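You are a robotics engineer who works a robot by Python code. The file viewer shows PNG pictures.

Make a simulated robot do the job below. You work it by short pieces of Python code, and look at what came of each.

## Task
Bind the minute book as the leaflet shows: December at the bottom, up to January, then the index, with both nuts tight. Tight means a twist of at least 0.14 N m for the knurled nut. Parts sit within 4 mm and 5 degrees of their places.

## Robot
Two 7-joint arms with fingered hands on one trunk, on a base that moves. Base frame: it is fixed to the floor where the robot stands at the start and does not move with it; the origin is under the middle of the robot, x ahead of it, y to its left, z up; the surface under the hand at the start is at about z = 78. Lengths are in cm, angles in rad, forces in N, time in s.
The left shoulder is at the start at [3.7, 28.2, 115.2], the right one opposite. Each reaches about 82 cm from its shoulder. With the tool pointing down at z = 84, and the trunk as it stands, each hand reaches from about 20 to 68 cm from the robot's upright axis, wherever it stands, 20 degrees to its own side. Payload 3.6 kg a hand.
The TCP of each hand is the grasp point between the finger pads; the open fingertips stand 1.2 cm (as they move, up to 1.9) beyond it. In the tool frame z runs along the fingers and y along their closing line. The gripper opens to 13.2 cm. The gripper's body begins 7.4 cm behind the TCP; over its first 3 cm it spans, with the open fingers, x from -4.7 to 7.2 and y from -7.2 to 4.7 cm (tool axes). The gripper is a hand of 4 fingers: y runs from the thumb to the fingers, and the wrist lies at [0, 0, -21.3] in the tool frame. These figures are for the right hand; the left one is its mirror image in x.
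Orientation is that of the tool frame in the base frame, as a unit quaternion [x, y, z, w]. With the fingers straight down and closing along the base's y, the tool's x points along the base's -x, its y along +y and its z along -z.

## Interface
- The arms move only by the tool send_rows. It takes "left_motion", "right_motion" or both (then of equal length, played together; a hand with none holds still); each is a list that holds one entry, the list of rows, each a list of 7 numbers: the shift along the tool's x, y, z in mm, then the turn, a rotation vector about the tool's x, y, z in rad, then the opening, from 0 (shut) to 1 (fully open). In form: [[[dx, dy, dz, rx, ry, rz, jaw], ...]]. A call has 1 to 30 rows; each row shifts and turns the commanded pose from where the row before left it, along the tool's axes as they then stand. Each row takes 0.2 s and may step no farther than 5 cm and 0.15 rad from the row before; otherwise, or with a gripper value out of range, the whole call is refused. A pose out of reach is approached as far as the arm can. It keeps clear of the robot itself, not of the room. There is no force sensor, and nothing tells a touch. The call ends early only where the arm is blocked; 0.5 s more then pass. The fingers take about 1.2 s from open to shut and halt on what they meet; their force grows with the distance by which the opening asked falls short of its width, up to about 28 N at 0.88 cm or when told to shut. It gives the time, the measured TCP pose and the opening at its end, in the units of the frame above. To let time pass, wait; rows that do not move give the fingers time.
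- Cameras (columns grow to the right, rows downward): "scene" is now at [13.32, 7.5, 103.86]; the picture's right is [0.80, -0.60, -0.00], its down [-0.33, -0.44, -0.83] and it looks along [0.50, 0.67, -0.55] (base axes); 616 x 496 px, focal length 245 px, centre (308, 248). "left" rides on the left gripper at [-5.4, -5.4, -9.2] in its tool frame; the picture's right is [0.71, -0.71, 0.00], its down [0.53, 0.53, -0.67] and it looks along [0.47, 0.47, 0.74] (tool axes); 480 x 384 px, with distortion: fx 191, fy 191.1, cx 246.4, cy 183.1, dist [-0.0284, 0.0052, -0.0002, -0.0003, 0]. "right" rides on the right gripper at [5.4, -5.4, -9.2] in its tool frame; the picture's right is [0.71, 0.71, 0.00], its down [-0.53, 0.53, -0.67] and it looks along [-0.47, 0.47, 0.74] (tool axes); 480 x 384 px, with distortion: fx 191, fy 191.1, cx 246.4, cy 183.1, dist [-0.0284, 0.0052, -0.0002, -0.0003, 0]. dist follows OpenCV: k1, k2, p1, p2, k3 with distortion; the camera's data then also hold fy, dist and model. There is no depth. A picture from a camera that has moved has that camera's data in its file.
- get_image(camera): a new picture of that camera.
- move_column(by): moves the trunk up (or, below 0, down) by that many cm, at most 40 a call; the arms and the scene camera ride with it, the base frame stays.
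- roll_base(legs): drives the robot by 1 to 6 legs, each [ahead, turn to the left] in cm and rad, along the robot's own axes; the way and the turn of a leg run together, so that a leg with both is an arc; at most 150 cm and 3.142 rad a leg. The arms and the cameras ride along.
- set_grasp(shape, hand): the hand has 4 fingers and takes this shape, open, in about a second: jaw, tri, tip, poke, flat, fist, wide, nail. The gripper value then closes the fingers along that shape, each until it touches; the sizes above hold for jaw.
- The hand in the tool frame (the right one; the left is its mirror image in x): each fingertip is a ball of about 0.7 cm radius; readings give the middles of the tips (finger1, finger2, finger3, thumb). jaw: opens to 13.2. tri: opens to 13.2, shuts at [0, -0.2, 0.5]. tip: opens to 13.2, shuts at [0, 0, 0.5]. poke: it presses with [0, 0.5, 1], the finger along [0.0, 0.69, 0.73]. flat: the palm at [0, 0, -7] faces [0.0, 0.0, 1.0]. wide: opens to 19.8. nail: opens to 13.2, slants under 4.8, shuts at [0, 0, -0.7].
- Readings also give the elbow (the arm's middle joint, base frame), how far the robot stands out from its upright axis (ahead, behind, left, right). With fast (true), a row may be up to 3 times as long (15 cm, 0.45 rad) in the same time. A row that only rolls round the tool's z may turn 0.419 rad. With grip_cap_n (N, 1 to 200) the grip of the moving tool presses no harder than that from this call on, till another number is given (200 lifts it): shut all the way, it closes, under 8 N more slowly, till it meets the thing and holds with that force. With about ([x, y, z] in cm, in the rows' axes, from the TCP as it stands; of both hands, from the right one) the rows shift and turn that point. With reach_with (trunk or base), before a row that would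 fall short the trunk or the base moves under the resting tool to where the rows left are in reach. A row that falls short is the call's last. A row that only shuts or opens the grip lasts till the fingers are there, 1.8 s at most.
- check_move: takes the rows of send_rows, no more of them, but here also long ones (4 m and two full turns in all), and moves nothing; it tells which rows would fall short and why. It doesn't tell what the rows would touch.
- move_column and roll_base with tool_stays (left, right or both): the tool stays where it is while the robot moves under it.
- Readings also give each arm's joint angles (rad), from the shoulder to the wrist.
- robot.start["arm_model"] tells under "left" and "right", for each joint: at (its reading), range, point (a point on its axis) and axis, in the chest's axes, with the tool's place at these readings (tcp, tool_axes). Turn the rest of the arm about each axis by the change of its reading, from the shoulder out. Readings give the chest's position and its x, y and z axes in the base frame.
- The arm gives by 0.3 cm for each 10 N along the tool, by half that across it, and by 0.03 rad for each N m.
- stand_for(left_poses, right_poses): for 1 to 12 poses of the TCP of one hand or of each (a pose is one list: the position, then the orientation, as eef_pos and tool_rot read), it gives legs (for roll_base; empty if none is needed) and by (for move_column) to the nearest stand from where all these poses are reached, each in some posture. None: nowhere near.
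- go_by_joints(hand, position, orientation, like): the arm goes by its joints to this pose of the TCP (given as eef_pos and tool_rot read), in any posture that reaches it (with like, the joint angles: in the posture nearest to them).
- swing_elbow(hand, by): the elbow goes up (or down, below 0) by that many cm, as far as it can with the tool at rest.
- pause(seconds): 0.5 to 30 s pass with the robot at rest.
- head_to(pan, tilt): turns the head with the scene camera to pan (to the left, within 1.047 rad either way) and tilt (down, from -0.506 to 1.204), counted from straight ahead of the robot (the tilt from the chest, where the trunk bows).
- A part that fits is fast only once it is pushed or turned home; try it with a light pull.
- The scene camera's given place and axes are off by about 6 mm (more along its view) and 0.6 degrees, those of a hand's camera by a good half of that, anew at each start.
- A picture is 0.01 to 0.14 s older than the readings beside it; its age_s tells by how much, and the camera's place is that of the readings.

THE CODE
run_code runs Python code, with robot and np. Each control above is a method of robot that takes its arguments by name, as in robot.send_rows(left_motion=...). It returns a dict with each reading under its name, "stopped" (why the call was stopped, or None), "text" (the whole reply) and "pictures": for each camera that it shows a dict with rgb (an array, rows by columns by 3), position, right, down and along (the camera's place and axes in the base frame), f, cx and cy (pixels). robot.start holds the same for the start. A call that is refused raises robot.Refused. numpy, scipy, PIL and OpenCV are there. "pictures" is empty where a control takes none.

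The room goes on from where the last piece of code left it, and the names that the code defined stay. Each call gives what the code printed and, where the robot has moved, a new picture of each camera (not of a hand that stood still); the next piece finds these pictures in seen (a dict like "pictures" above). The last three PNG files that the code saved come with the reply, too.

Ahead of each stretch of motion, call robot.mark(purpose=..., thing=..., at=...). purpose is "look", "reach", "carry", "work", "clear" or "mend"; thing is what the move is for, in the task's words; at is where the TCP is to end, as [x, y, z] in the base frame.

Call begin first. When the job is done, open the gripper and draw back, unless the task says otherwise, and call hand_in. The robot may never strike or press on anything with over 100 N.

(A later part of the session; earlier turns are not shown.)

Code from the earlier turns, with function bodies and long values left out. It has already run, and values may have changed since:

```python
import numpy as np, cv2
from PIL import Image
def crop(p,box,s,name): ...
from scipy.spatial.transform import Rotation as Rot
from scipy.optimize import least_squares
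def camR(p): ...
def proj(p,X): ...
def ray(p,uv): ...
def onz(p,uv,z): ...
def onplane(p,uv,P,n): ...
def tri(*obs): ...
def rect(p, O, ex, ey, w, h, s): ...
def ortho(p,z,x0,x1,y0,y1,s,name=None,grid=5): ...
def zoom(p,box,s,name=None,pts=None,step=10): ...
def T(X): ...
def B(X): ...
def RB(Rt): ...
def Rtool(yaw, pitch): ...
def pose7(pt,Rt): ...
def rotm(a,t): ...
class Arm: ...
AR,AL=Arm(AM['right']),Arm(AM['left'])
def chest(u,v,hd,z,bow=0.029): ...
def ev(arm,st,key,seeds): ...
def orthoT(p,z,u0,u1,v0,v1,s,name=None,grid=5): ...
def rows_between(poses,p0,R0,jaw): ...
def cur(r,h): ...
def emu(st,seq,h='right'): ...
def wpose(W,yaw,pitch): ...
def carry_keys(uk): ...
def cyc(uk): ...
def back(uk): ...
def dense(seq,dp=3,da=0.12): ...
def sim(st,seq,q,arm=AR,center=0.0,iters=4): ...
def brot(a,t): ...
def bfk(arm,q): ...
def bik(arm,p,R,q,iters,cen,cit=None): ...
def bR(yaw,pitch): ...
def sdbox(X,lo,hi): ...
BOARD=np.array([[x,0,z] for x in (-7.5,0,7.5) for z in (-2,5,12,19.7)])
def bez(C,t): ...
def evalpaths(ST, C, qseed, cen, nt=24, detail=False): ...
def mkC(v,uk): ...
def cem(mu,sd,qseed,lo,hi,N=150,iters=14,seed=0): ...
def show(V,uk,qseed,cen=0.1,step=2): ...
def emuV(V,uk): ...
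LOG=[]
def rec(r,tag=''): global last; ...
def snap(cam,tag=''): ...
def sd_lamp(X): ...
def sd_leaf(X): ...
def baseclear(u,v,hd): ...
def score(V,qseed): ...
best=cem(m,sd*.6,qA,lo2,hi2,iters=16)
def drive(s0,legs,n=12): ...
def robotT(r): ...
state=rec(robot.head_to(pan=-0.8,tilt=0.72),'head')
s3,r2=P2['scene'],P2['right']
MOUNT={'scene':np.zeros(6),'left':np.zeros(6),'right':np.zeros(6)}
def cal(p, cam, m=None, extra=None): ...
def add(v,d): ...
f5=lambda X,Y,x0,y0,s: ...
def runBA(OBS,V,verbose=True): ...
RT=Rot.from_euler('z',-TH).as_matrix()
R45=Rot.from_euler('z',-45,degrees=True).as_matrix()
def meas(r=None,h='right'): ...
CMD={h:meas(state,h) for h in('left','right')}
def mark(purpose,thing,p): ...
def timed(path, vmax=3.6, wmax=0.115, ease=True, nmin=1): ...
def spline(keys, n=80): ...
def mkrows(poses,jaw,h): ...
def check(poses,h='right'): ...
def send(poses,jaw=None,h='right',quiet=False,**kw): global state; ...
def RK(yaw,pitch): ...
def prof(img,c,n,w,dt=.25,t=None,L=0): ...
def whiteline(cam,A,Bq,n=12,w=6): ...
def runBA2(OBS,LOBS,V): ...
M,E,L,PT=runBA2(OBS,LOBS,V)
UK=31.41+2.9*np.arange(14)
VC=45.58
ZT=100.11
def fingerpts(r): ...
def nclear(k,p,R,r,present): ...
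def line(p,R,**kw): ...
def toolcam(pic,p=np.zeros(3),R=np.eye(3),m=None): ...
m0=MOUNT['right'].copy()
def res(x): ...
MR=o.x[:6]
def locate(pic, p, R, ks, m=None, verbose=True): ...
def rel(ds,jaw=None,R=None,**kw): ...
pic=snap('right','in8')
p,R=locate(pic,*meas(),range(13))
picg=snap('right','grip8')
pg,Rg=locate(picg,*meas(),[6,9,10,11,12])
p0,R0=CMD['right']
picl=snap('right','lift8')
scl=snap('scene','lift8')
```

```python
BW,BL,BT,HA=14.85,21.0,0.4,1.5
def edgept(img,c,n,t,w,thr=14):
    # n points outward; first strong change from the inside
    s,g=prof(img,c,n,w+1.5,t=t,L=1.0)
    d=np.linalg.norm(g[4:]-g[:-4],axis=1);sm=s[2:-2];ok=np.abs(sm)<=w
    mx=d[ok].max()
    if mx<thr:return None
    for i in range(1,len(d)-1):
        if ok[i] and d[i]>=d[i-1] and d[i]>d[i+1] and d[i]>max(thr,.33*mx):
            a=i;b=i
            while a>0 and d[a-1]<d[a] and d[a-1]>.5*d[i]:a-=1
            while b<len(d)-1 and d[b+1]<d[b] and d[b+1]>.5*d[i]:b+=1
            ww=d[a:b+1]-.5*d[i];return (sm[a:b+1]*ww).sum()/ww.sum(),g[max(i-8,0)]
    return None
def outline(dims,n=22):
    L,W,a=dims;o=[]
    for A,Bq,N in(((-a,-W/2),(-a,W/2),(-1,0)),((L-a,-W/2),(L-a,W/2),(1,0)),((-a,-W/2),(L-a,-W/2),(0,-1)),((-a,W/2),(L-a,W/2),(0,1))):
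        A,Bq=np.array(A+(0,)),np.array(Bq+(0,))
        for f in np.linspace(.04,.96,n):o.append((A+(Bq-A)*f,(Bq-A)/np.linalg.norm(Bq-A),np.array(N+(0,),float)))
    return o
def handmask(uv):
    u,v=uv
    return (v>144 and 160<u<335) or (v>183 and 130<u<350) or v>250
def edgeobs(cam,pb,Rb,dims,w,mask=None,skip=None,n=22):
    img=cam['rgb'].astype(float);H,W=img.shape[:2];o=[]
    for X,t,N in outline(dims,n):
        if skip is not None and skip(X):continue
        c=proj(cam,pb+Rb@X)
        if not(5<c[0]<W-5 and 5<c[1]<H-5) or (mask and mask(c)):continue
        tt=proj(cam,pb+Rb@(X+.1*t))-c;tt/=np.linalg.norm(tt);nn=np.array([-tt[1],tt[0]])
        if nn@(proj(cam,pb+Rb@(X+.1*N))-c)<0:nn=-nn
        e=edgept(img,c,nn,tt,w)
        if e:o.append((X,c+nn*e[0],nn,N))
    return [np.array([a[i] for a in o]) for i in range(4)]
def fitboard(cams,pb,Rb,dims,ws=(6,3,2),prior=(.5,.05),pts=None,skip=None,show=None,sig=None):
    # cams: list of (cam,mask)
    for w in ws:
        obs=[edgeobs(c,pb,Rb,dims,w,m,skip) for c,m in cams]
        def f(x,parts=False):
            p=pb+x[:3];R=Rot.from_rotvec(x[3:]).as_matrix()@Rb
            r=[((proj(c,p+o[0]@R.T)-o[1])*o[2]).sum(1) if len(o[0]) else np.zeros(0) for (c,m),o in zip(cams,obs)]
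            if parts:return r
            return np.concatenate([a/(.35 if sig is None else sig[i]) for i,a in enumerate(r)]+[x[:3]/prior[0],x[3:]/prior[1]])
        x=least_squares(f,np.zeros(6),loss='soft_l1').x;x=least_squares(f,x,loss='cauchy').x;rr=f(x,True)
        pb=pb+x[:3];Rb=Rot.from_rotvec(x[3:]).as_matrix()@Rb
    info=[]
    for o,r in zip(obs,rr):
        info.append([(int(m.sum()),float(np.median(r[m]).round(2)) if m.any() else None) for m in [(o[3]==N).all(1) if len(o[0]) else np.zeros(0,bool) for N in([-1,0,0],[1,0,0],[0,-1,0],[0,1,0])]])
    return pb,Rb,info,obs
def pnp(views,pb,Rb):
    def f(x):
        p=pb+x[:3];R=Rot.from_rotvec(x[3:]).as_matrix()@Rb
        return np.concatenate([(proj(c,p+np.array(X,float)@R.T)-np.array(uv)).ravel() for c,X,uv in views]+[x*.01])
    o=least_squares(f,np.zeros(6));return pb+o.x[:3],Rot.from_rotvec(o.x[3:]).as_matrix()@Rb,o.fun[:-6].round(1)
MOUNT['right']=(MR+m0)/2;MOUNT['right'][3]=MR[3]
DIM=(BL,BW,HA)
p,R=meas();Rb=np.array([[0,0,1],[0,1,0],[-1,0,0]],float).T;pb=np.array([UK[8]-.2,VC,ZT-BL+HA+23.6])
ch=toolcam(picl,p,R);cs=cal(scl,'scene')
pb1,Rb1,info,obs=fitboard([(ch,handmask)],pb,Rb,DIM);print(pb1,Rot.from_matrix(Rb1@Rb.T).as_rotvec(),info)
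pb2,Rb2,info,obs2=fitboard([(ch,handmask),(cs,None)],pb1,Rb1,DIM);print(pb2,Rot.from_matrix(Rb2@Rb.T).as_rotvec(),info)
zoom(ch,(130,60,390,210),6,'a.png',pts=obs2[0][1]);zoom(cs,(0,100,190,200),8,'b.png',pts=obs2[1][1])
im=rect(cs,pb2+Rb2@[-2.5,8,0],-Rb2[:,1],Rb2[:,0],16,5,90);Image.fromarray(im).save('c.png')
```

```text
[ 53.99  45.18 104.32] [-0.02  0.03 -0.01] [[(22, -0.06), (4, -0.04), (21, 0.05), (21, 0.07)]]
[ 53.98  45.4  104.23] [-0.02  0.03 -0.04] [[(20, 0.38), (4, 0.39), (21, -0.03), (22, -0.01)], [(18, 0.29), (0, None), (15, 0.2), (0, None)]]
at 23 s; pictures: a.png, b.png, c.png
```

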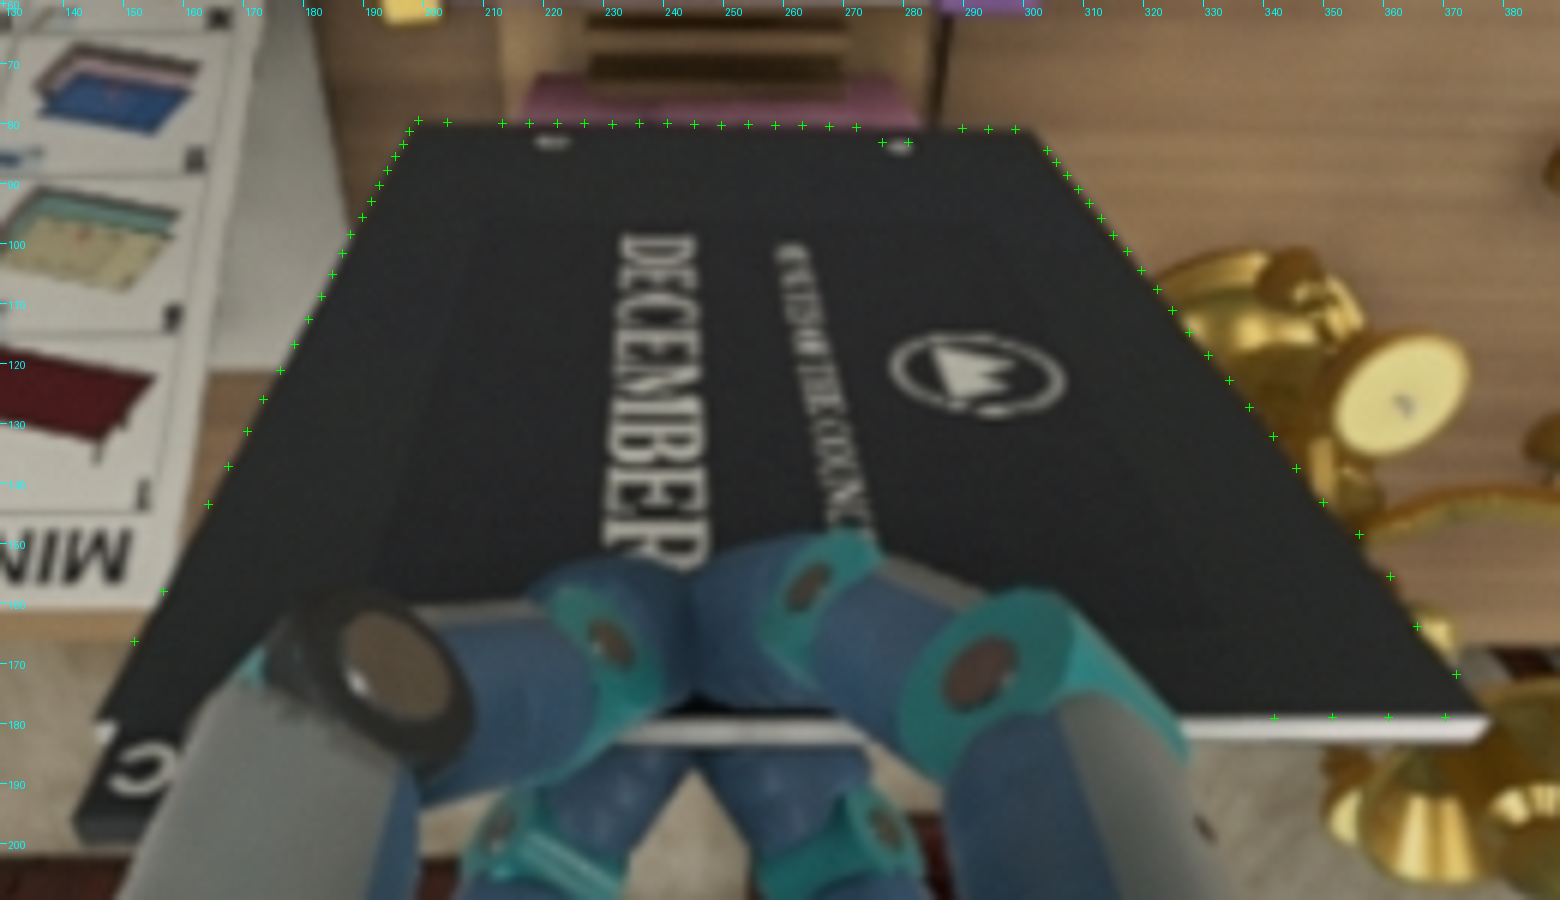

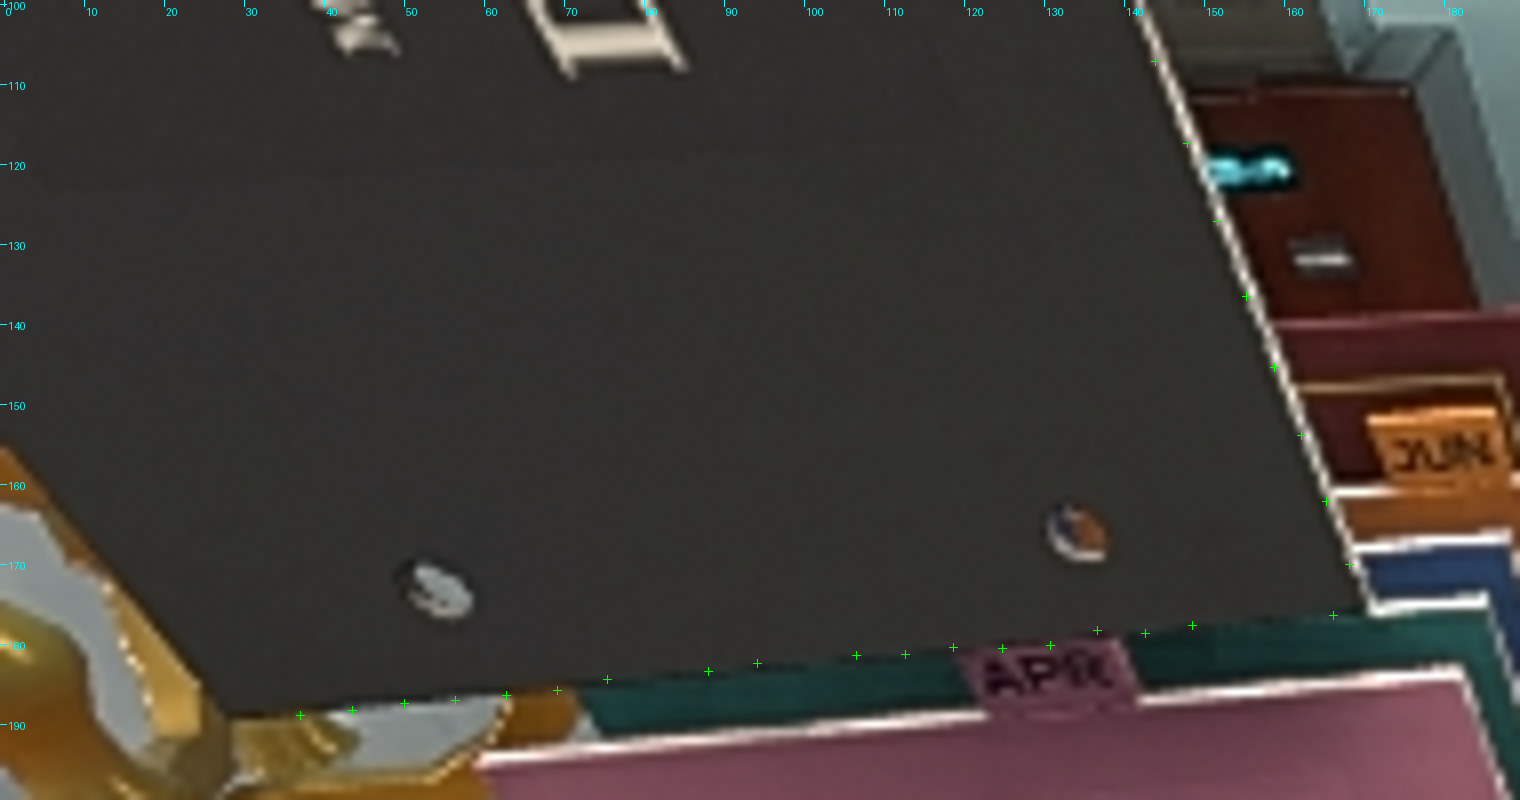

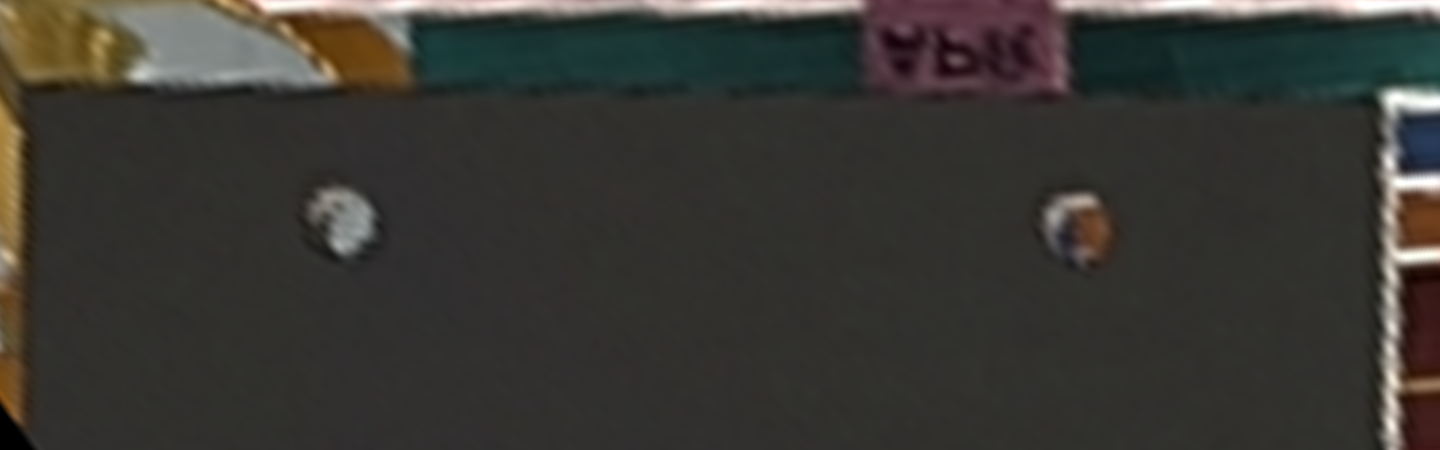

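```python
HA=1.4;DIM=(BL,BW,HA)
def sd_env(X):
    a=(X[...,0]-51.2)*.5+(X[...,2]-79)*.866;n=(X[...,0]-51.2)*.866-(X[...,2]-79)*.5
    leaf=sdbox(np.stack([a,X[...,1],n],-1),[-1,-14,0],[30.2,29.2,1])
    r=np.hypot(X[...,0]-73,X[...,1]-73);lamp=np.minimum(np.hypot(np.maximum(r-13.5,0),np.maximum(X[...,2]-101,0)),np.hypot(np.maximum(r-5.5,0),np.maximum(X[...,2]-114,0)))-1.5
    return np.minimum(leaf,lamp)
def sd_rack(X): return np.minimum(sdbox(X,[30,37,0],[67,54,101.5]),sdbox(X,[68.5,37,0],[70,54,102.5]))
CH=RT@np.array(state['chest position']);RCH=RT@np.array(state['chest axes']).T;HEAD=cs['position'];print(CH,HEAD)
HAND=np.array([[0,-7.6,-10],[0,0,-4],[0,0,-10],[0,0,-21.3]]);HR=np.array([3,4.5,5.5,5])
def evalp(C,qseed,cen,off=0,nt=20,detail=False,board=True):
    N=len(C);q=np.tile(qseed,(N,1));marg=np.full(N,9.);err=np.zeros(N);clr=np.full(N,99.);L=np.zeros(N);q2=np.zeros(N);log=[];Lc=np.zeros(N)
    seq=[(C[:,0]-[0,0,dz,0,0],'l') for dz in ((24,12) if board else ())]+[(bez(C,t),'c') for t in np.linspace(0,1,nt)]+[(C[:,-1]-[0,0,4,0,5],'d')]
    for i,(X,kind) in enumerate(seq):
        R=bR(X[:,3],X[:,4]);p=X[:,:3]+21.3*R[:,:,2]
        qn,e,Ps=bik(AR,(p-CH)@RCH,RCH.T@R@R45,q,12 if i==0 else 3,np.full(N,0.05) if i==0 else cen)
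        if i:L+=np.linalg.norm(qn-q,axis=1);Lc+=np.linalg.norm(p-pp,axis=1)
        pp=p;q=qn;m=np.minimum(q-AR.lim[:,0],AR.lim[:,1]-q);marg=np.minimum(marg,m.min(1));err=np.maximum(err,e);q2=np.maximum(q2,q[:,1])
        Pw=Ps@RCH.T+CH;arm=np.stack([Pw[:,3],(Pw[:,3]+Pw[:,5])/2,(Pw[:,3]+Pw[:,1])/2],1)
        cl=np.minimum(np.minimum(sd_env(arm),sd_rack(arm)),sdbox(arm,[26,-99,0],[200,200,79])).min(1)-6
        if kind=='c':
            Bp=p[:,None]+np.einsum('nij,nkj->nki',R,(BOARD*[1,1,1.04] if board else BOARD*[.3,0,.05])[None]+np.reshape(off,(-1,1,1))*np.array([1,0,0])*np.ones((N,1,1)));Hp=p[:,None]+np.einsum('nij,kj->nki',R,HAND)
            for Pn,rr,ex in((Bp,0,1.0),(Hp,HR,1.0)):
                d=np.minimum(sd_env(Pn),sd_rack(Pn)+ex*(1+1.2*max(0,1-i/7)))
                d=np.minimum(d,np.linalg.norm(Pn-HEAD,axis=-1)-7);d=np.minimum(d,np.linalg.norm(Pn[...,:2]-CH[:2],axis=-1)-15)
                d=np.minimum(d,sdbox(Pn,[30,0,0],[48,26,87])+1)
                cl=np.minimum(cl,(d-rr).min(1))
        clr=np.minimum(clr,cl)
        if detail:log.append((X,q,Pw,e,cl,p))
    return (marg,err,clr,L,q2,Lc)+((log,) if detail else ())
def planpath(X0,X1,off,qseed,mu=None,board=True,iters=12,N=120,seed=0,sdf=1.0):
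    rng=np.random.default_rng(seed)
    if mu is None:mu=best[0][4:].copy();mu[0]+=(X0[0]-50)*.6;mu[1]-=1.5
    sd=np.array([5,7,4,15,12]*3,float)*sdf
    def mk(Vv):
        C=np.zeros((len(Vv),5,5));C[:,0]=X0;C[:,4]=X1;C[:,1:4]=Vv.reshape(-1,3,5);return C
    for it in range(iters):
        Vv=mu+sd*rng.standard_normal((N,15));Vv[0]=mu;C=mk(Vv)
        marg,err,clr,L,q2,Lc=evalp(np.concatenate([C,C]),qseed,np.r_[np.zeros(N),np.full(N,.15)],off,board=board)
        tt=np.linspace(0,1,15);Y=np.array([bez(C,t) for t in tt]);over=np.maximum(Y[:,:,4].max(0)-92,0)+np.maximum(-Y[:,:,4].min(0),0)+np.maximum(-92-Y[:,:,3].min(0),0)
        s=(np.minimum(marg,.22)*4-np.minimum(err,20)*.3+np.minimum(clr-3.5,0)*.3-L*.06-np.maximum(q2-1.4,0)*1.5-Lc*.004).reshape(2,N).min(0)-over*.02
        o=np.argsort(-s)[:N//8];mu=Vv[o].mean(0);sd=.6*Vv[o].std(0)+.42*sd
    C=mk(Vv[o[:1]]);r=evalp(C,qseed,np.array([.1]),off,detail=True,board=board);print('marg,err,clr,L,q2,Lc',np.array([a[0] for a in r[:6]]))
    return C,r[6]
def Xof(p,yaw,pitch): return np.r_[np.array(p)-21.3*Rtool(yaw,pitch)[:,2],yaw,pitch]
def posesof(C,t0=0,t1=1,n=80):
    out=[]
    for t in np.linspace(t0,t1,n):
        X=bez(C,t)[0];R=Rtool(X[3],X[4]);out.append((X[:3]+21.3*R[:,2],R@R45))
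    return out
POST=np.array([[34.97,23.19,87.05],[42.97,23.17,87.05]]);PM=POST.mean(0)
qnow=np.array(state['right_joint angles'])
C8,lg=planpath(Xof(CMD['right'][0],0,0),Xof([PM[0]-1.2,4.0,93],-90,88),1.2,qnow)
for X,q,Pw,e,cl,p in lg[::2]:print(X[0].round(0),p[0].round(0),q[0],Pw[0,3].round(0),cl.round(1))
pp=timed(posesof(C8));print(len(pp),check(pp+[(np.array([37.8,4.5,83.5]),RK(-90,82))]))
```

```text
[  8.04  26.47 128.2 ] [ 23.29  28.17 115.88]
marg,err,clr,L,q2,Lc [ 0.23  0.    2.64  5.21  1.12 89.62]
[ 55.  44. 120.   0.   0.] [55. 44. 99.] [ 1.34  0.57 -1.35  1.43  1.45 -1.42  0.92] [ 56.  16. 125.] [14.8]
[ 55.  44. 144.   0.   0.] [ 55.  44. 123.] [ 1.71  0.67 -1.16  1.38  1.76 -1.78  0.89] [ 55.  16. 138.] [3.]
[ 56.  43. 144. -19.   8.] [ 53.  44. 123.] [ 1.69  0.7  -1.15  1.4   1.89 -1.73  1.22] [ 55.  15. 138.] [3.]
[ 59.  42. 143. -29.  23.] [ 52.  46. 123.] [ 1.6   0.72 -1.08  1.36  2.02 -1.61  1.34] [ 56.  14. 135.] [4.1]
[ 63.  39. 139. -36.  41.] [ 52.  47. 123.] [ 1.45  0.77 -0.98  1.38  2.16 -1.45  1.36] [ 57.  11. 132.] [7.3]
[ 65.  33. 134. -41.  58.] [ 51.  45. 123.] [ 1.22  0.86 -0.85  1.51  2.28 -1.27  1.33] [ 58.   6. 127.] [11.5]
[ 65.  25. 127. -47.  73.] [ 51.  40. 121.] [ 0.89  0.98 -0.68  1.72  2.4  -1.09  1.23] [ 56.  -2. 121.] [12.9]
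[ 62.  15. 119. -55.  84.] [ 49.  33. 116.] [ 0.43  1.09 -0.47  1.94  2.53 -0.96  1.02] [ 50. -11. 116.] [9.3]
[ 56.   4. 110. -64.  90.] [ 47.  23. 110.] [-0.14  1.1  -0.21  2.06  2.62 -0.96  0.7 ] [ 40. -20. 114.] [6.4]
[ 49.  -7. 102. -75.  91.] [ 43.  14. 102.] [-0.59  0.97 -0.04  1.99  2.62 -1.09  0.39] [ 28. -24. 113.] [2.8]
[ 41. -15.  96. -86.  90.] [39.  6. 96.] [-0.81  0.8   0.02  1.82  2.59 -1.23  0.16] [ 20. -24. 113.] [4.8]
[ 38. -17.  90. -90.  83.] [38.  4. 87.] [-0.77  0.69 -0.03  1.58  2.48 -1.24  0.04] [ 18. -22. 111.] [15.3]
30 every row is in reach
at 23 s; pictures: scene
```

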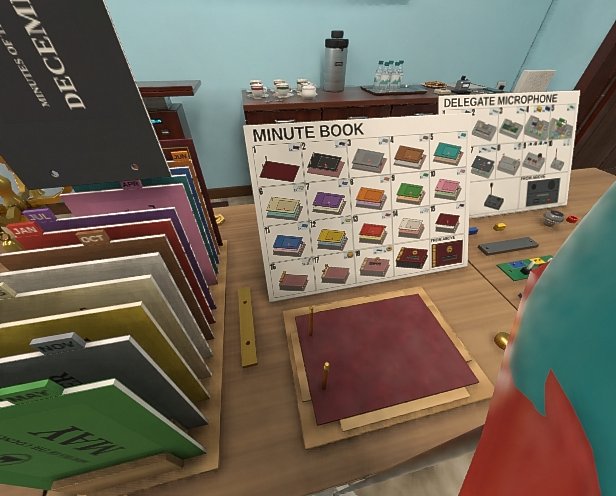

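```python
RBN=R45.T@np.array([[0,0,-1],[1,0,0],[0,-1,0]],float).T   # nominal board axes in the tool frame
def inhand(pic,guess,ws=(6,3,2),dims=None):
    c=toolcam(pic);pb,Rb,info,obs=fitboard([(c,handmask)],*guess,dims or DIM,ws=ws,prior=(.5,.1))
    return pb,Rb,info,obs
def report(pb,Rb):
    print('holes in hand',R45@pb,'edge',R45@(pb+Rb@[BL-HA,0,0]),'tilt deg',np.degrees(R45@Rot.from_matrix(Rb@RBN.T).as_rotvec()))
g0=(R45.T@[1.2,-.2,19.1],RBN)
pbh,Rbh,info,obs=inhand(picl,g0);report(pbh,Rbh);print(info)
send(timed(posesof(C8,0,.34)));print(state['right_fingertips'])
pic=snap('right','c1');pbh2,Rbh2,info,obs=inhand(pic,(pbh,Rbh),ws=(10,6,3,2));report(pbh2,Rbh2);print(info)
zoom(pic,(100,20,400,230),5,'a.png',pts=obs[0][1])
```

```text
holes in hand [ 0.73 -0.67 19.06] edge [ 1.22 -0.1  -0.53] tilt deg [ 1.63 -1.46  0.92]
[[(22, -0.06), (4, -0.04), (21, 0.05), (21, 0.07)]]
t=26.2 n=12 at [ 51.48  46.66 123.37] dp [-0.02  0.03  0.16] drot(mrad) [ 0.51 -1.79  2.44] w 0.46 q [1.367, 0.75, -0.869, 1.389, 2.122, -1.461, 1.384] chest 128.47
[[0.67, 0.01, 0.34], [0.05, 0.93, 0.55], [-0.79, 0.03, 0.35], [0.06, -0.76, 0.37]]
holes in hand [ 0.75 -0.51 19.07] edge [ 1.2  -0.12 -0.52] tilt deg [ 1.13 -1.31  1.13]
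[[(22, -0.0), (4, -0.01), (20, 0.05), (22, 0.03)]]
at 26 s; pictures: scene, right, a.png
```

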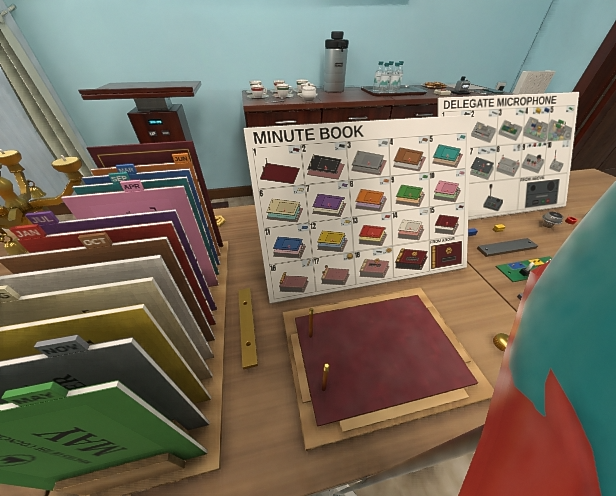

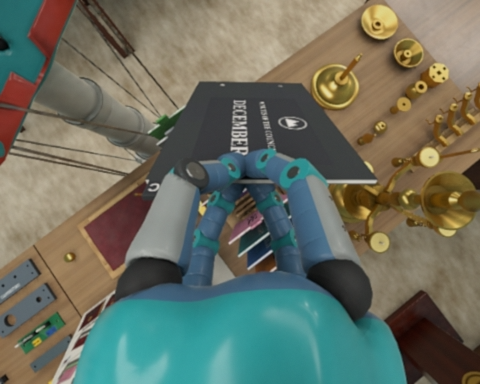

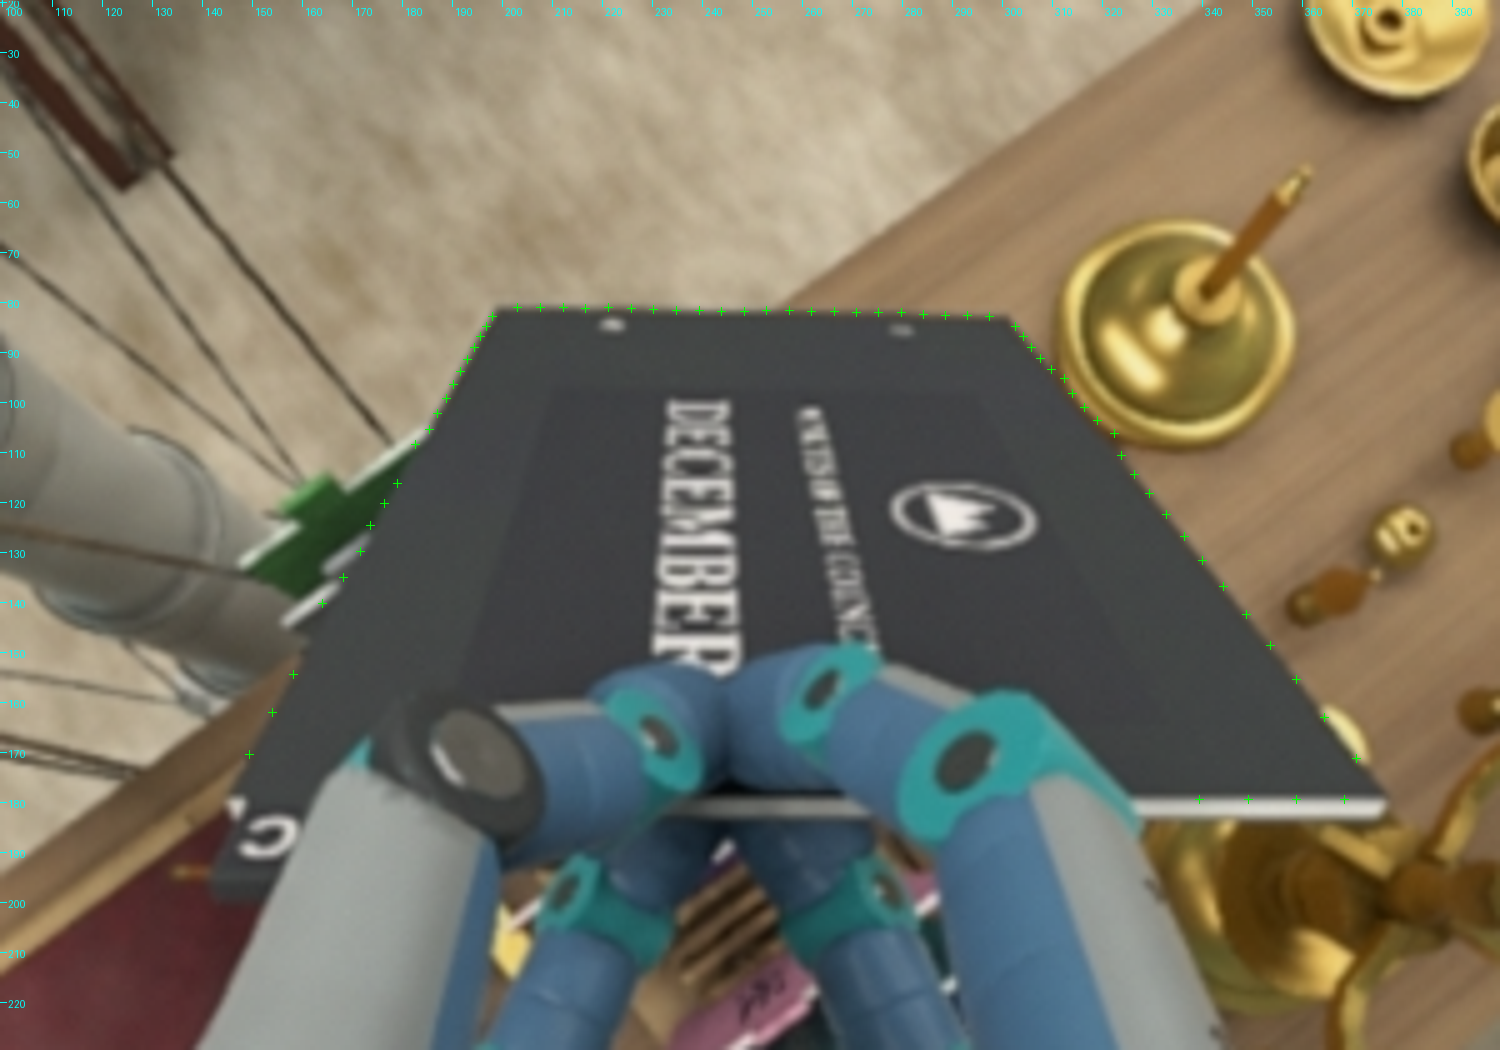

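```python
send(timed(posesof(C8,.34,1)));print(state['right_fingertips'])
pic=snap('right','c2');scn=snap('scene','c2');pbh3,Rbh3,info,obs=inhand(pic,(pbh2,Rbh2),ws=(8,4,2));report(pbh3,Rbh3);print(info)
p,R=meas();pb,Rb=p+R@pbh3,R@Rbh3;cs=cal(scn,'scene')
RFLAT=np.array([[0,-1,0],[1,0,0],[0,0,1]],float).T
print('hand cam',pb,np.degrees(Rot.from_matrix(Rb@RFLAT.T).as_rotvec()))
pb2,Rb2,info,obs2=fitboard([(cs,None)],pb,Rb,DIM);print('scene',pb2,np.degrees(Rot.from_matrix(Rb2@RFLAT.T).as_rotvec()),info)
zoom(cs,(240,200,600,480),4,'a.png',pts=np.vstack([obs2[0][1],proj(cs,POST)]),step=20)
```

```text
t=30.6 n=20 at [37.64  4.17 93.25] dp [-0.13  0.17  0.25] drot(mrad) [ 4.82  2.58 -1.06] w 0.48 q [-0.866, 0.665, 0.096, 1.751, 2.508, -1.293, 0.145] chest 128.29
[[0.67, 0.01, 0.34], [0.04, 0.85, 0.52], [-0.79, 0.03, 0.35], [0.06, -0.76, 0.37]]
holes in hand [ 0.89 -0.29 19.06] edge [ 1.22 -0.1  -0.53] tilt deg [ 0.54 -0.97  1.14]
[[(16, -0.04), (4, -0.06), (21, 0.03), (20, 0.03)]]
hand cam [38.55 23.23 92.97] [-1.19  1.3   0.89]
scene [38.5  23.57 93.21] [-0.92  1.55  0.98] [[(22, 0.0), (15, -0.01), (22, 0.02), (22, 0.03)]]
at 31 s; pictures: scene, right, a.png
```

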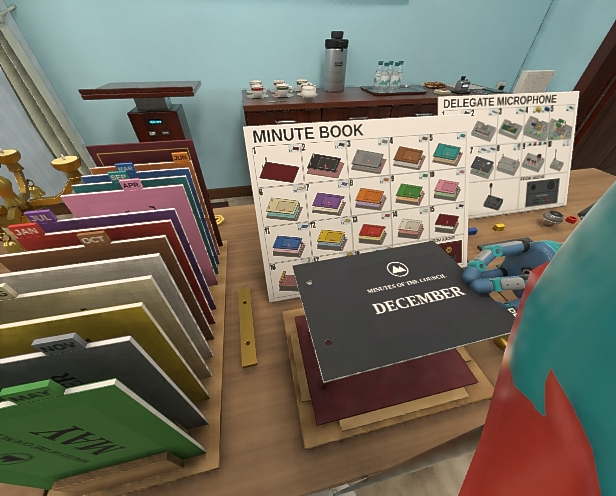

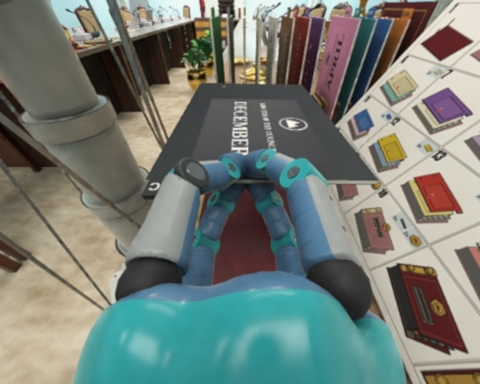

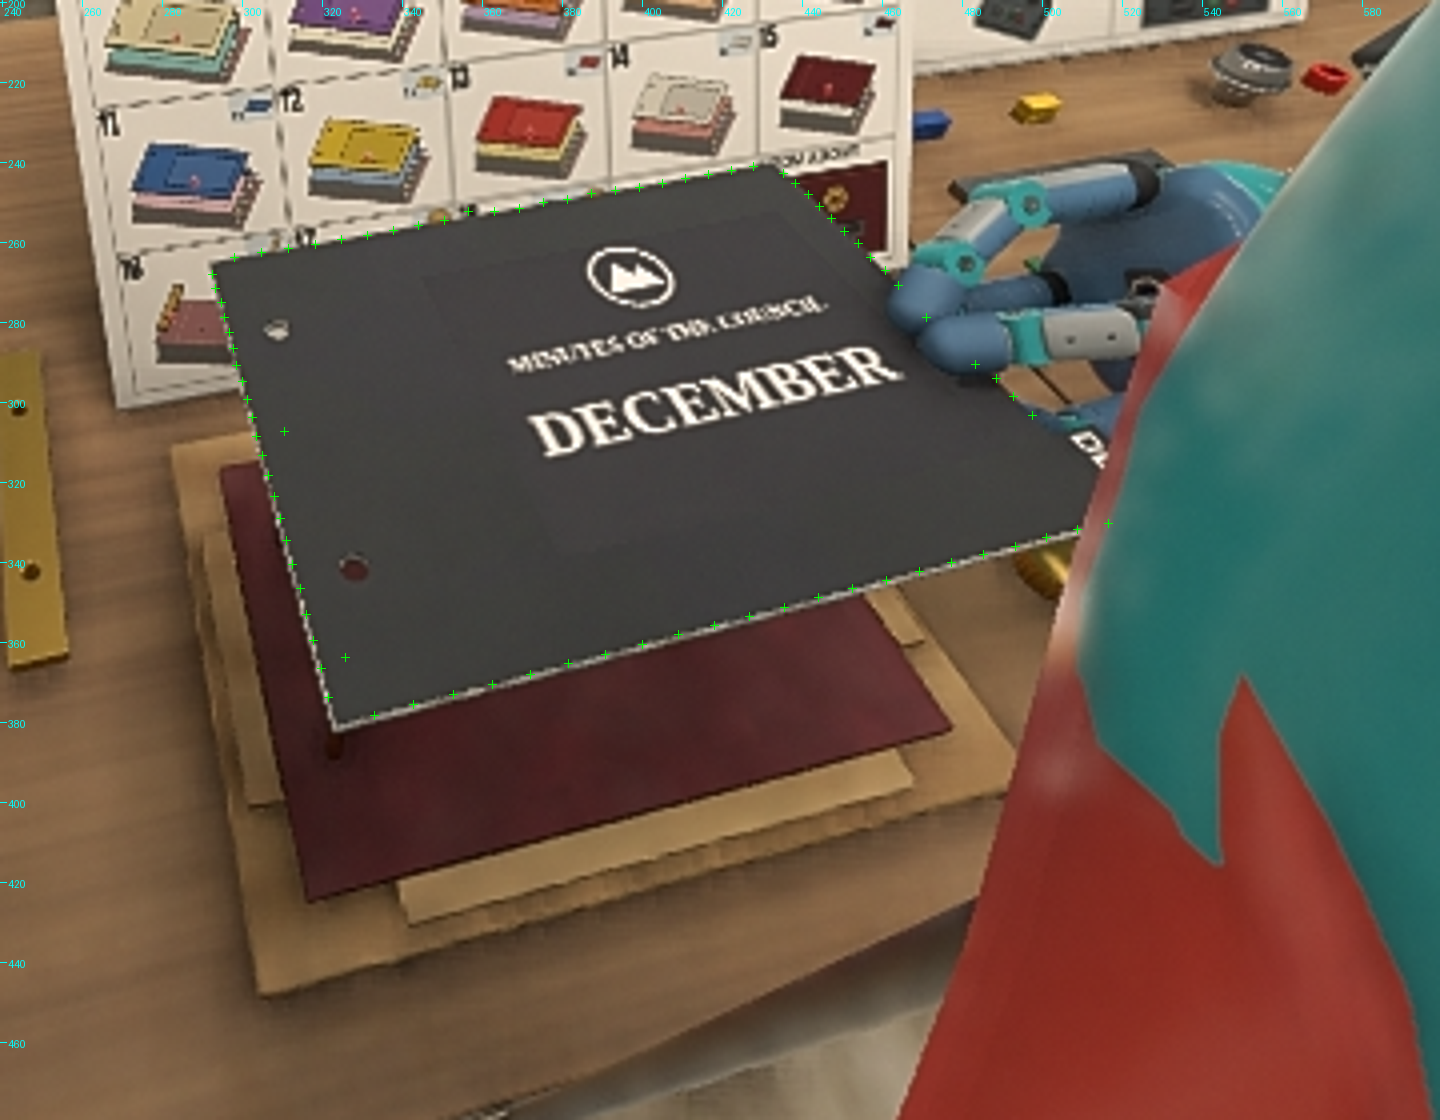

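```python
REF=cal(s3,'scene',extra=E['s3'])
gray=lambda p:cv2.cvtColor(p['rgb'],cv2.COLOR_RGB2GRAY)
def mkref(REF,polys):
    g=gray(REF);F=[];X=[]
    for poly,P,n,mx in polys:
        m=np.zeros(g.shape,np.uint8);cv2.fillPoly(m,[np.array(poly,np.int32)],255)
        f=cv2.goodFeaturesToTrack(g,mx,.03,6,mask=m)
        if f is None:continue
        f=f[:,0];F.append(f);X.append(onplane(REF,f,P,n))
    return dict(g=g,F=np.vstack(F).astype(np.float32),X=np.vstack(X))
LEAFN=np.array([.866,0,-.5])
RF=mkref(REF,[([(252,136),(460,128),(460,262),(272,295)],[51.2,29,79],LEAFN,120),([(232,283),(300,306),(322,430),(300,456),(232,375)],[0,0,79.1],[0,0,1],14),([(300,420),(480,375),(485,402),(300,456)],[0,0,79.2],[0,0,1],8),([(70,75),(470,25),(470,110),(70,135)],[170,0,0],[1,0,0],25),([(205,440),(235,440),(235,475),(205,475)],[0,0,79],[0,0,1],1)])
def register(pic,rf=None,verbose=False):
    rf=rf or RF;c0=cal(pic,'scene');g=gray(pic);ini=proj(c0,rf['X']).astype(np.float32)
    g2=np.clip(g.astype(float)*np.median(rf['g'][140:240,260:440])/np.median(g[140:240,260:440]),0,255).astype(np.uint8)
    f,st,er=cv2.calcOpticalFlowPyrLK(rf['g'],g2,rf['F'],ini.copy(),winSize=(11,11),maxLevel=1,flags=cv2.OPTFLOW_USE_INITIAL_FLOW)
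    ok=(st[:,0]==1)&(er[:,0]<14)&(np.linalg.norm(f-ini,axis=1)<4)
    fun=lambda x:np.r_[((proj(cal(pic,'scene',extra=x),rf['X'][ok])-f[ok])/.15).ravel(),x/[.002,.002,.002,.12,.12,.12]]
    o=least_squares(fun,np.zeros(6),loss='soft_l1');o=least_squares(fun,o.x,loss='cauchy')
    if verbose:print('reg',ok.sum(),o.x[:3]*1000,o.x[3:],'med',np.median(np.abs(o.fun[:-6]))*.15)
    return cal(pic,'scene',extra=o.x)
for t in('above8','lift8','c2'):
    pc=[r for tg,r in LOG if tg==t and 'scene' in r['pictures']][0]['pictures']['scene'];c=register(pc,verbose=True)
cs=c
pb2,Rb2,info,obs2=fitboard([(cs,None)],pb,Rb,DIM);print('scene',pb2,np.degrees(Rot.from_matrix(Rb2@RFLAT.T).as_rotvec()),info)
th=np.linspace(0,2*np.pi,9)[:-1];circ=np.c_[np.cos(th),np.sin(th),0*th]
zoom(cs,(295,270,345,355),14,'a.png',pts=proj(cs,np.vstack([pb2+(circ*.4+[0,s*4,0])@Rb2.T for s in(1,-1)])))
zoom(REF,(295,300,345,400),14,'b.png',pts=proj(REF,np.array([[P[0],P[1]+d*(z<87),z] for P in POST for z in(79.6,83,86.2,87.05) for d in(-.275,.275)])))
```

```text
reg 119 [1.18 0.41 0.23] [0.01 0.06 0.01] med 0.06058507179338335
reg 117 [1.4  0.22 0.2 ] [0.01 0.06 0.02] med 0.06480836659383726
reg 65 [0.58 0.31 0.33] [ 0.02  0.03 -0.  ] med 0.06653479490015002
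scene [38.48 23.55 93.19] [-0.93  1.51  0.95] [[(22, 0.0), (15, -0.01), (22, 0.02), (22, 0.03)]]
at 31 s; pictures: a.png, b.png
```

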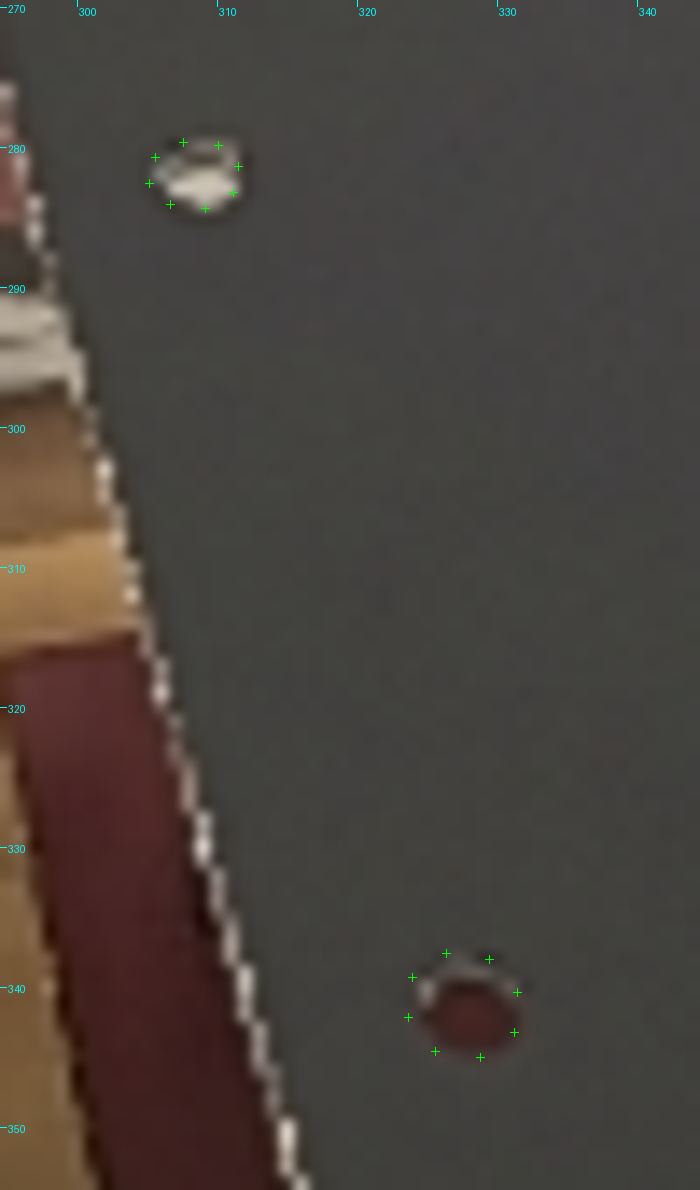

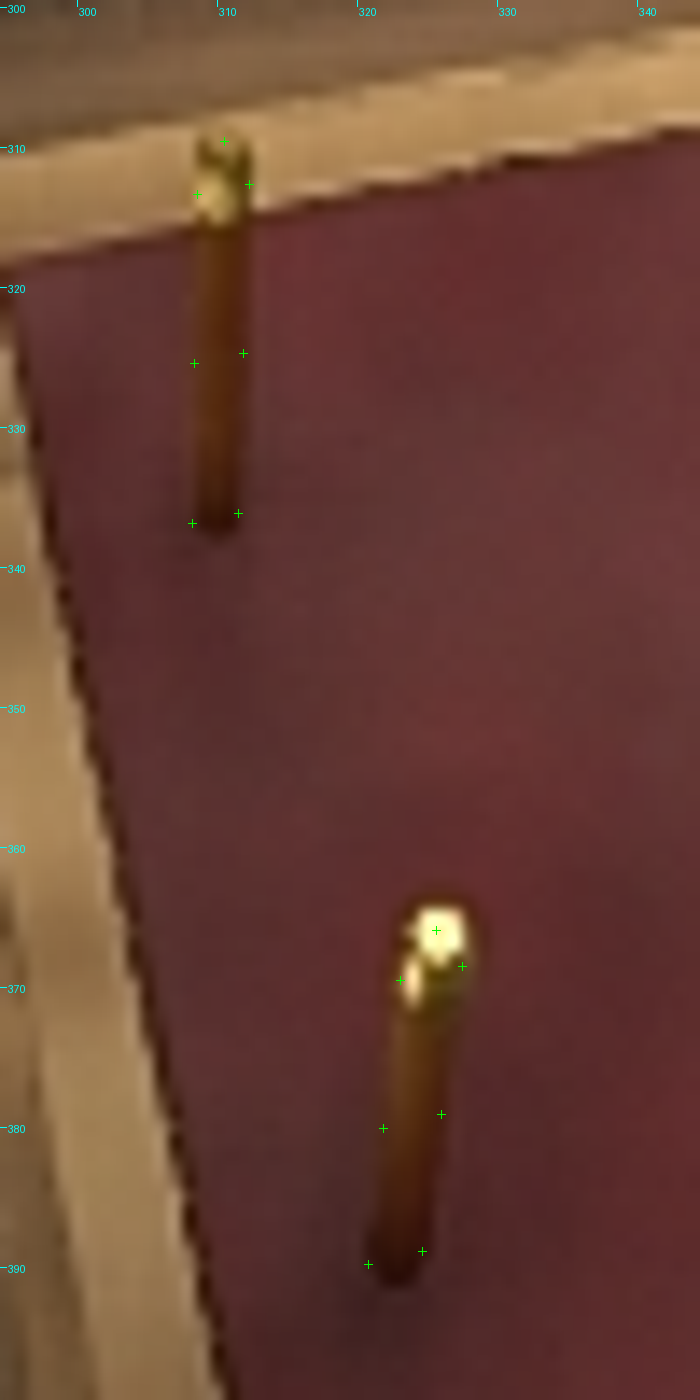

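```python
HA=1.42;DIM=(BL,BW,HA)
def Rtilt(t): return Rot.from_euler('x',-t,degrees=True).as_matrix()@RFLAT
def toolfor(pb,Rb,pt,Rt_,cmd=None):
    p,R=cmd or CMD['right'];D=Rt_@Rb.T;return pt+D@(p-pb),D@R
def chestmask(uv): return uv[0]>505
def measure(gh,dims=None,tag='m',show=True,skip=None):
    dims=dims or DIM
    pic=snap('right',tag);scn=snap('scene',tag);pbh,Rbh,info,obs=inhand(pic,gh,ws=(8,4,2),dims=dims)
    p,R=meas();pb,Rb=p+R@pbh,R@Rbh;cs=register(scn)
    pb2,Rb2,info2,obs2=fitboard([(cs,chestmask)],pb,Rb,dims,ws=(5,2.5,2),prior=(.3,.03),skip=skip)
    if show:
        report(pbh,Rbh);print(' hand ',pb,np.degrees(Rot.from_matrix(Rb@RFLAT.T).as_rotvec()),info)
        print(' scene',pb2,np.degrees(Rot.from_matrix(Rb2@RFLAT.T).as_rotvec()),info2)
    return dict(gh=(pbh,Rbh),pb=pb2,Rb=Rb2,pbH=pb,RbH=Rb,cs=cs,obs=obs2,pic=pic,obsH=obs,info=info2)
def holeview(m,name='a.png',z=None):
    cs=m['cs'];pts=[m['pb']+(circ*.37+[0,s*4,0])@m['Rb'].T for s in(1,-1)]+[POST]
    zoom(cs,(285,285,365,405),8,name,pts=proj(cs,np.vstack(pts)))
pb2,Rb2,info,obs2=fitboard([(cs,chestmask)],pb2,Rb2,DIM)
tp,tR=toolfor(pb2,Rb2,np.r_[PM[:2],87.8],Rtilt(3))
send(line(tp,tR,vmax=1.6))
m=measure((pbh3,Rbh3));holeview(m)
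```

```text
t=32.5 n=4 at [37.93  3.73 88.24] dp [-0.01  0.06 -0.05] drot(mrad) [ 2.61 -0.39 -1.28] w 0.48 q [-0.778, 0.616, 0.056, 1.583, 2.449, -1.321, 0.059] chest 128.29
holes in hand [ 0.87 -0.31 19.03] edge [ 1.23 -0.11 -0.54] tilt deg [ 0.58 -1.07  1.16]
 hand  [39.15 22.73 87.27] [-3.35 -0.36  0.01] [[(13, -0.15), (4, -0.09), (21, 0.04), (21, 0.01)]]
 scene [39.01 23.17 87.96] [-2.64  1.09  0.13] [[(22, 0.02), (16, 0.21), (22, -0.03), (21, -0.12)]]
at 33 s; pictures: scene, right, a.png
```

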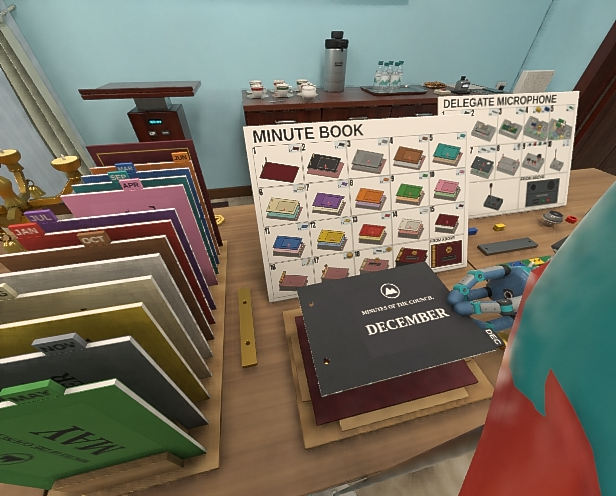

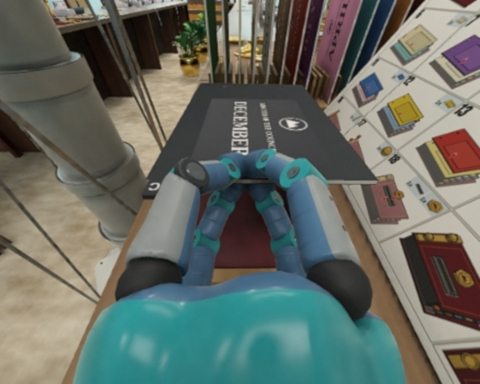

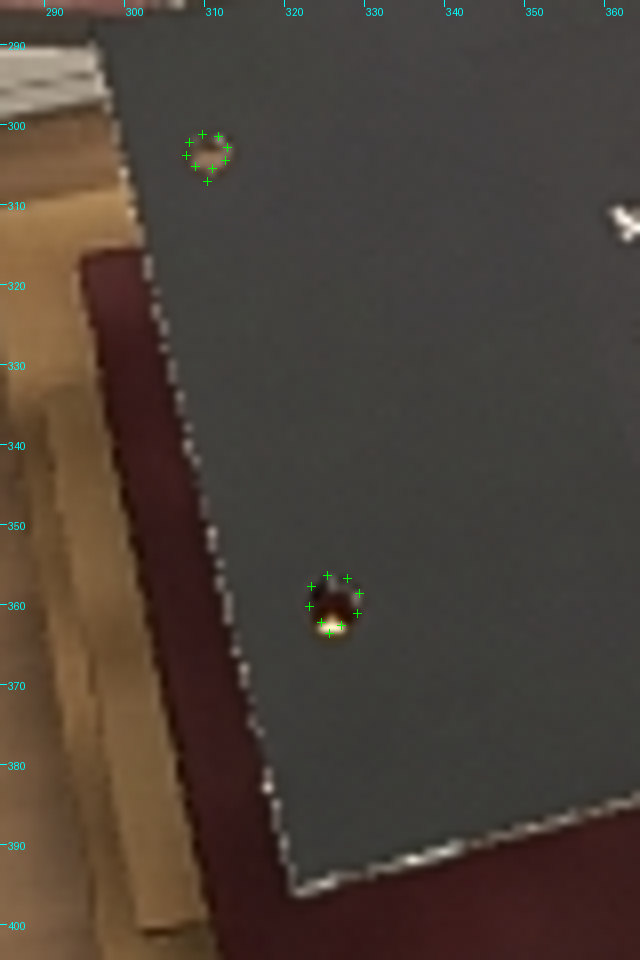

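```python
cs=m['cs'];o=m['obs'][0]
r_=((proj(cs,m['pb']+o[0]@m['Rb'].T)-o[1])*o[2]).sum(1)
for N in([-1,0,0],[1,0,0],[0,-1,0],[0,1,0]):print(N,r_[(o[3]==N).all(1)].round(1))
zoom(cs,(285,250,515,410),6.5,'a.png',pts=o[1])
```

```text
[-1, 0, 0] [-0.2 -0.4  0.1 -1.4 -0.2  0.1  0.  -1.2 -0.8  0.3  0.4  0.3  0.4  0.4  0.4 -0.2 -0.1 -0.   0.3  0.2 -0.1 -0.2]
[1, 0, 0] [-0.2 -0.2 -0.4 -0.2  1.9  1.6  1.2  0.7  0.6  0.6  0.4  0.1 -0.1  0.2  0.2  0.1]
[0, -1, 0] [-0.   0.1  0.   0.1  0.1  0.2  0.2 -0.  -0.  -0.  -0.  -0.  -0.1 -0.1 -0.1 -0.  -0.1 -0.  -0.1 -0.1 -0.1 -0.1]
[0, 1, 0] [ 0.1  0.2  0.1  0.2 -1.4 -0.1 -0.   0.2  0.1 -0.  -0.4 -1.1 -0.1 -0.1  0.1 -0.  -0.4 -0.2 -0.4 -0.3 -0.4]
at 33 s; pictures: a.png
```

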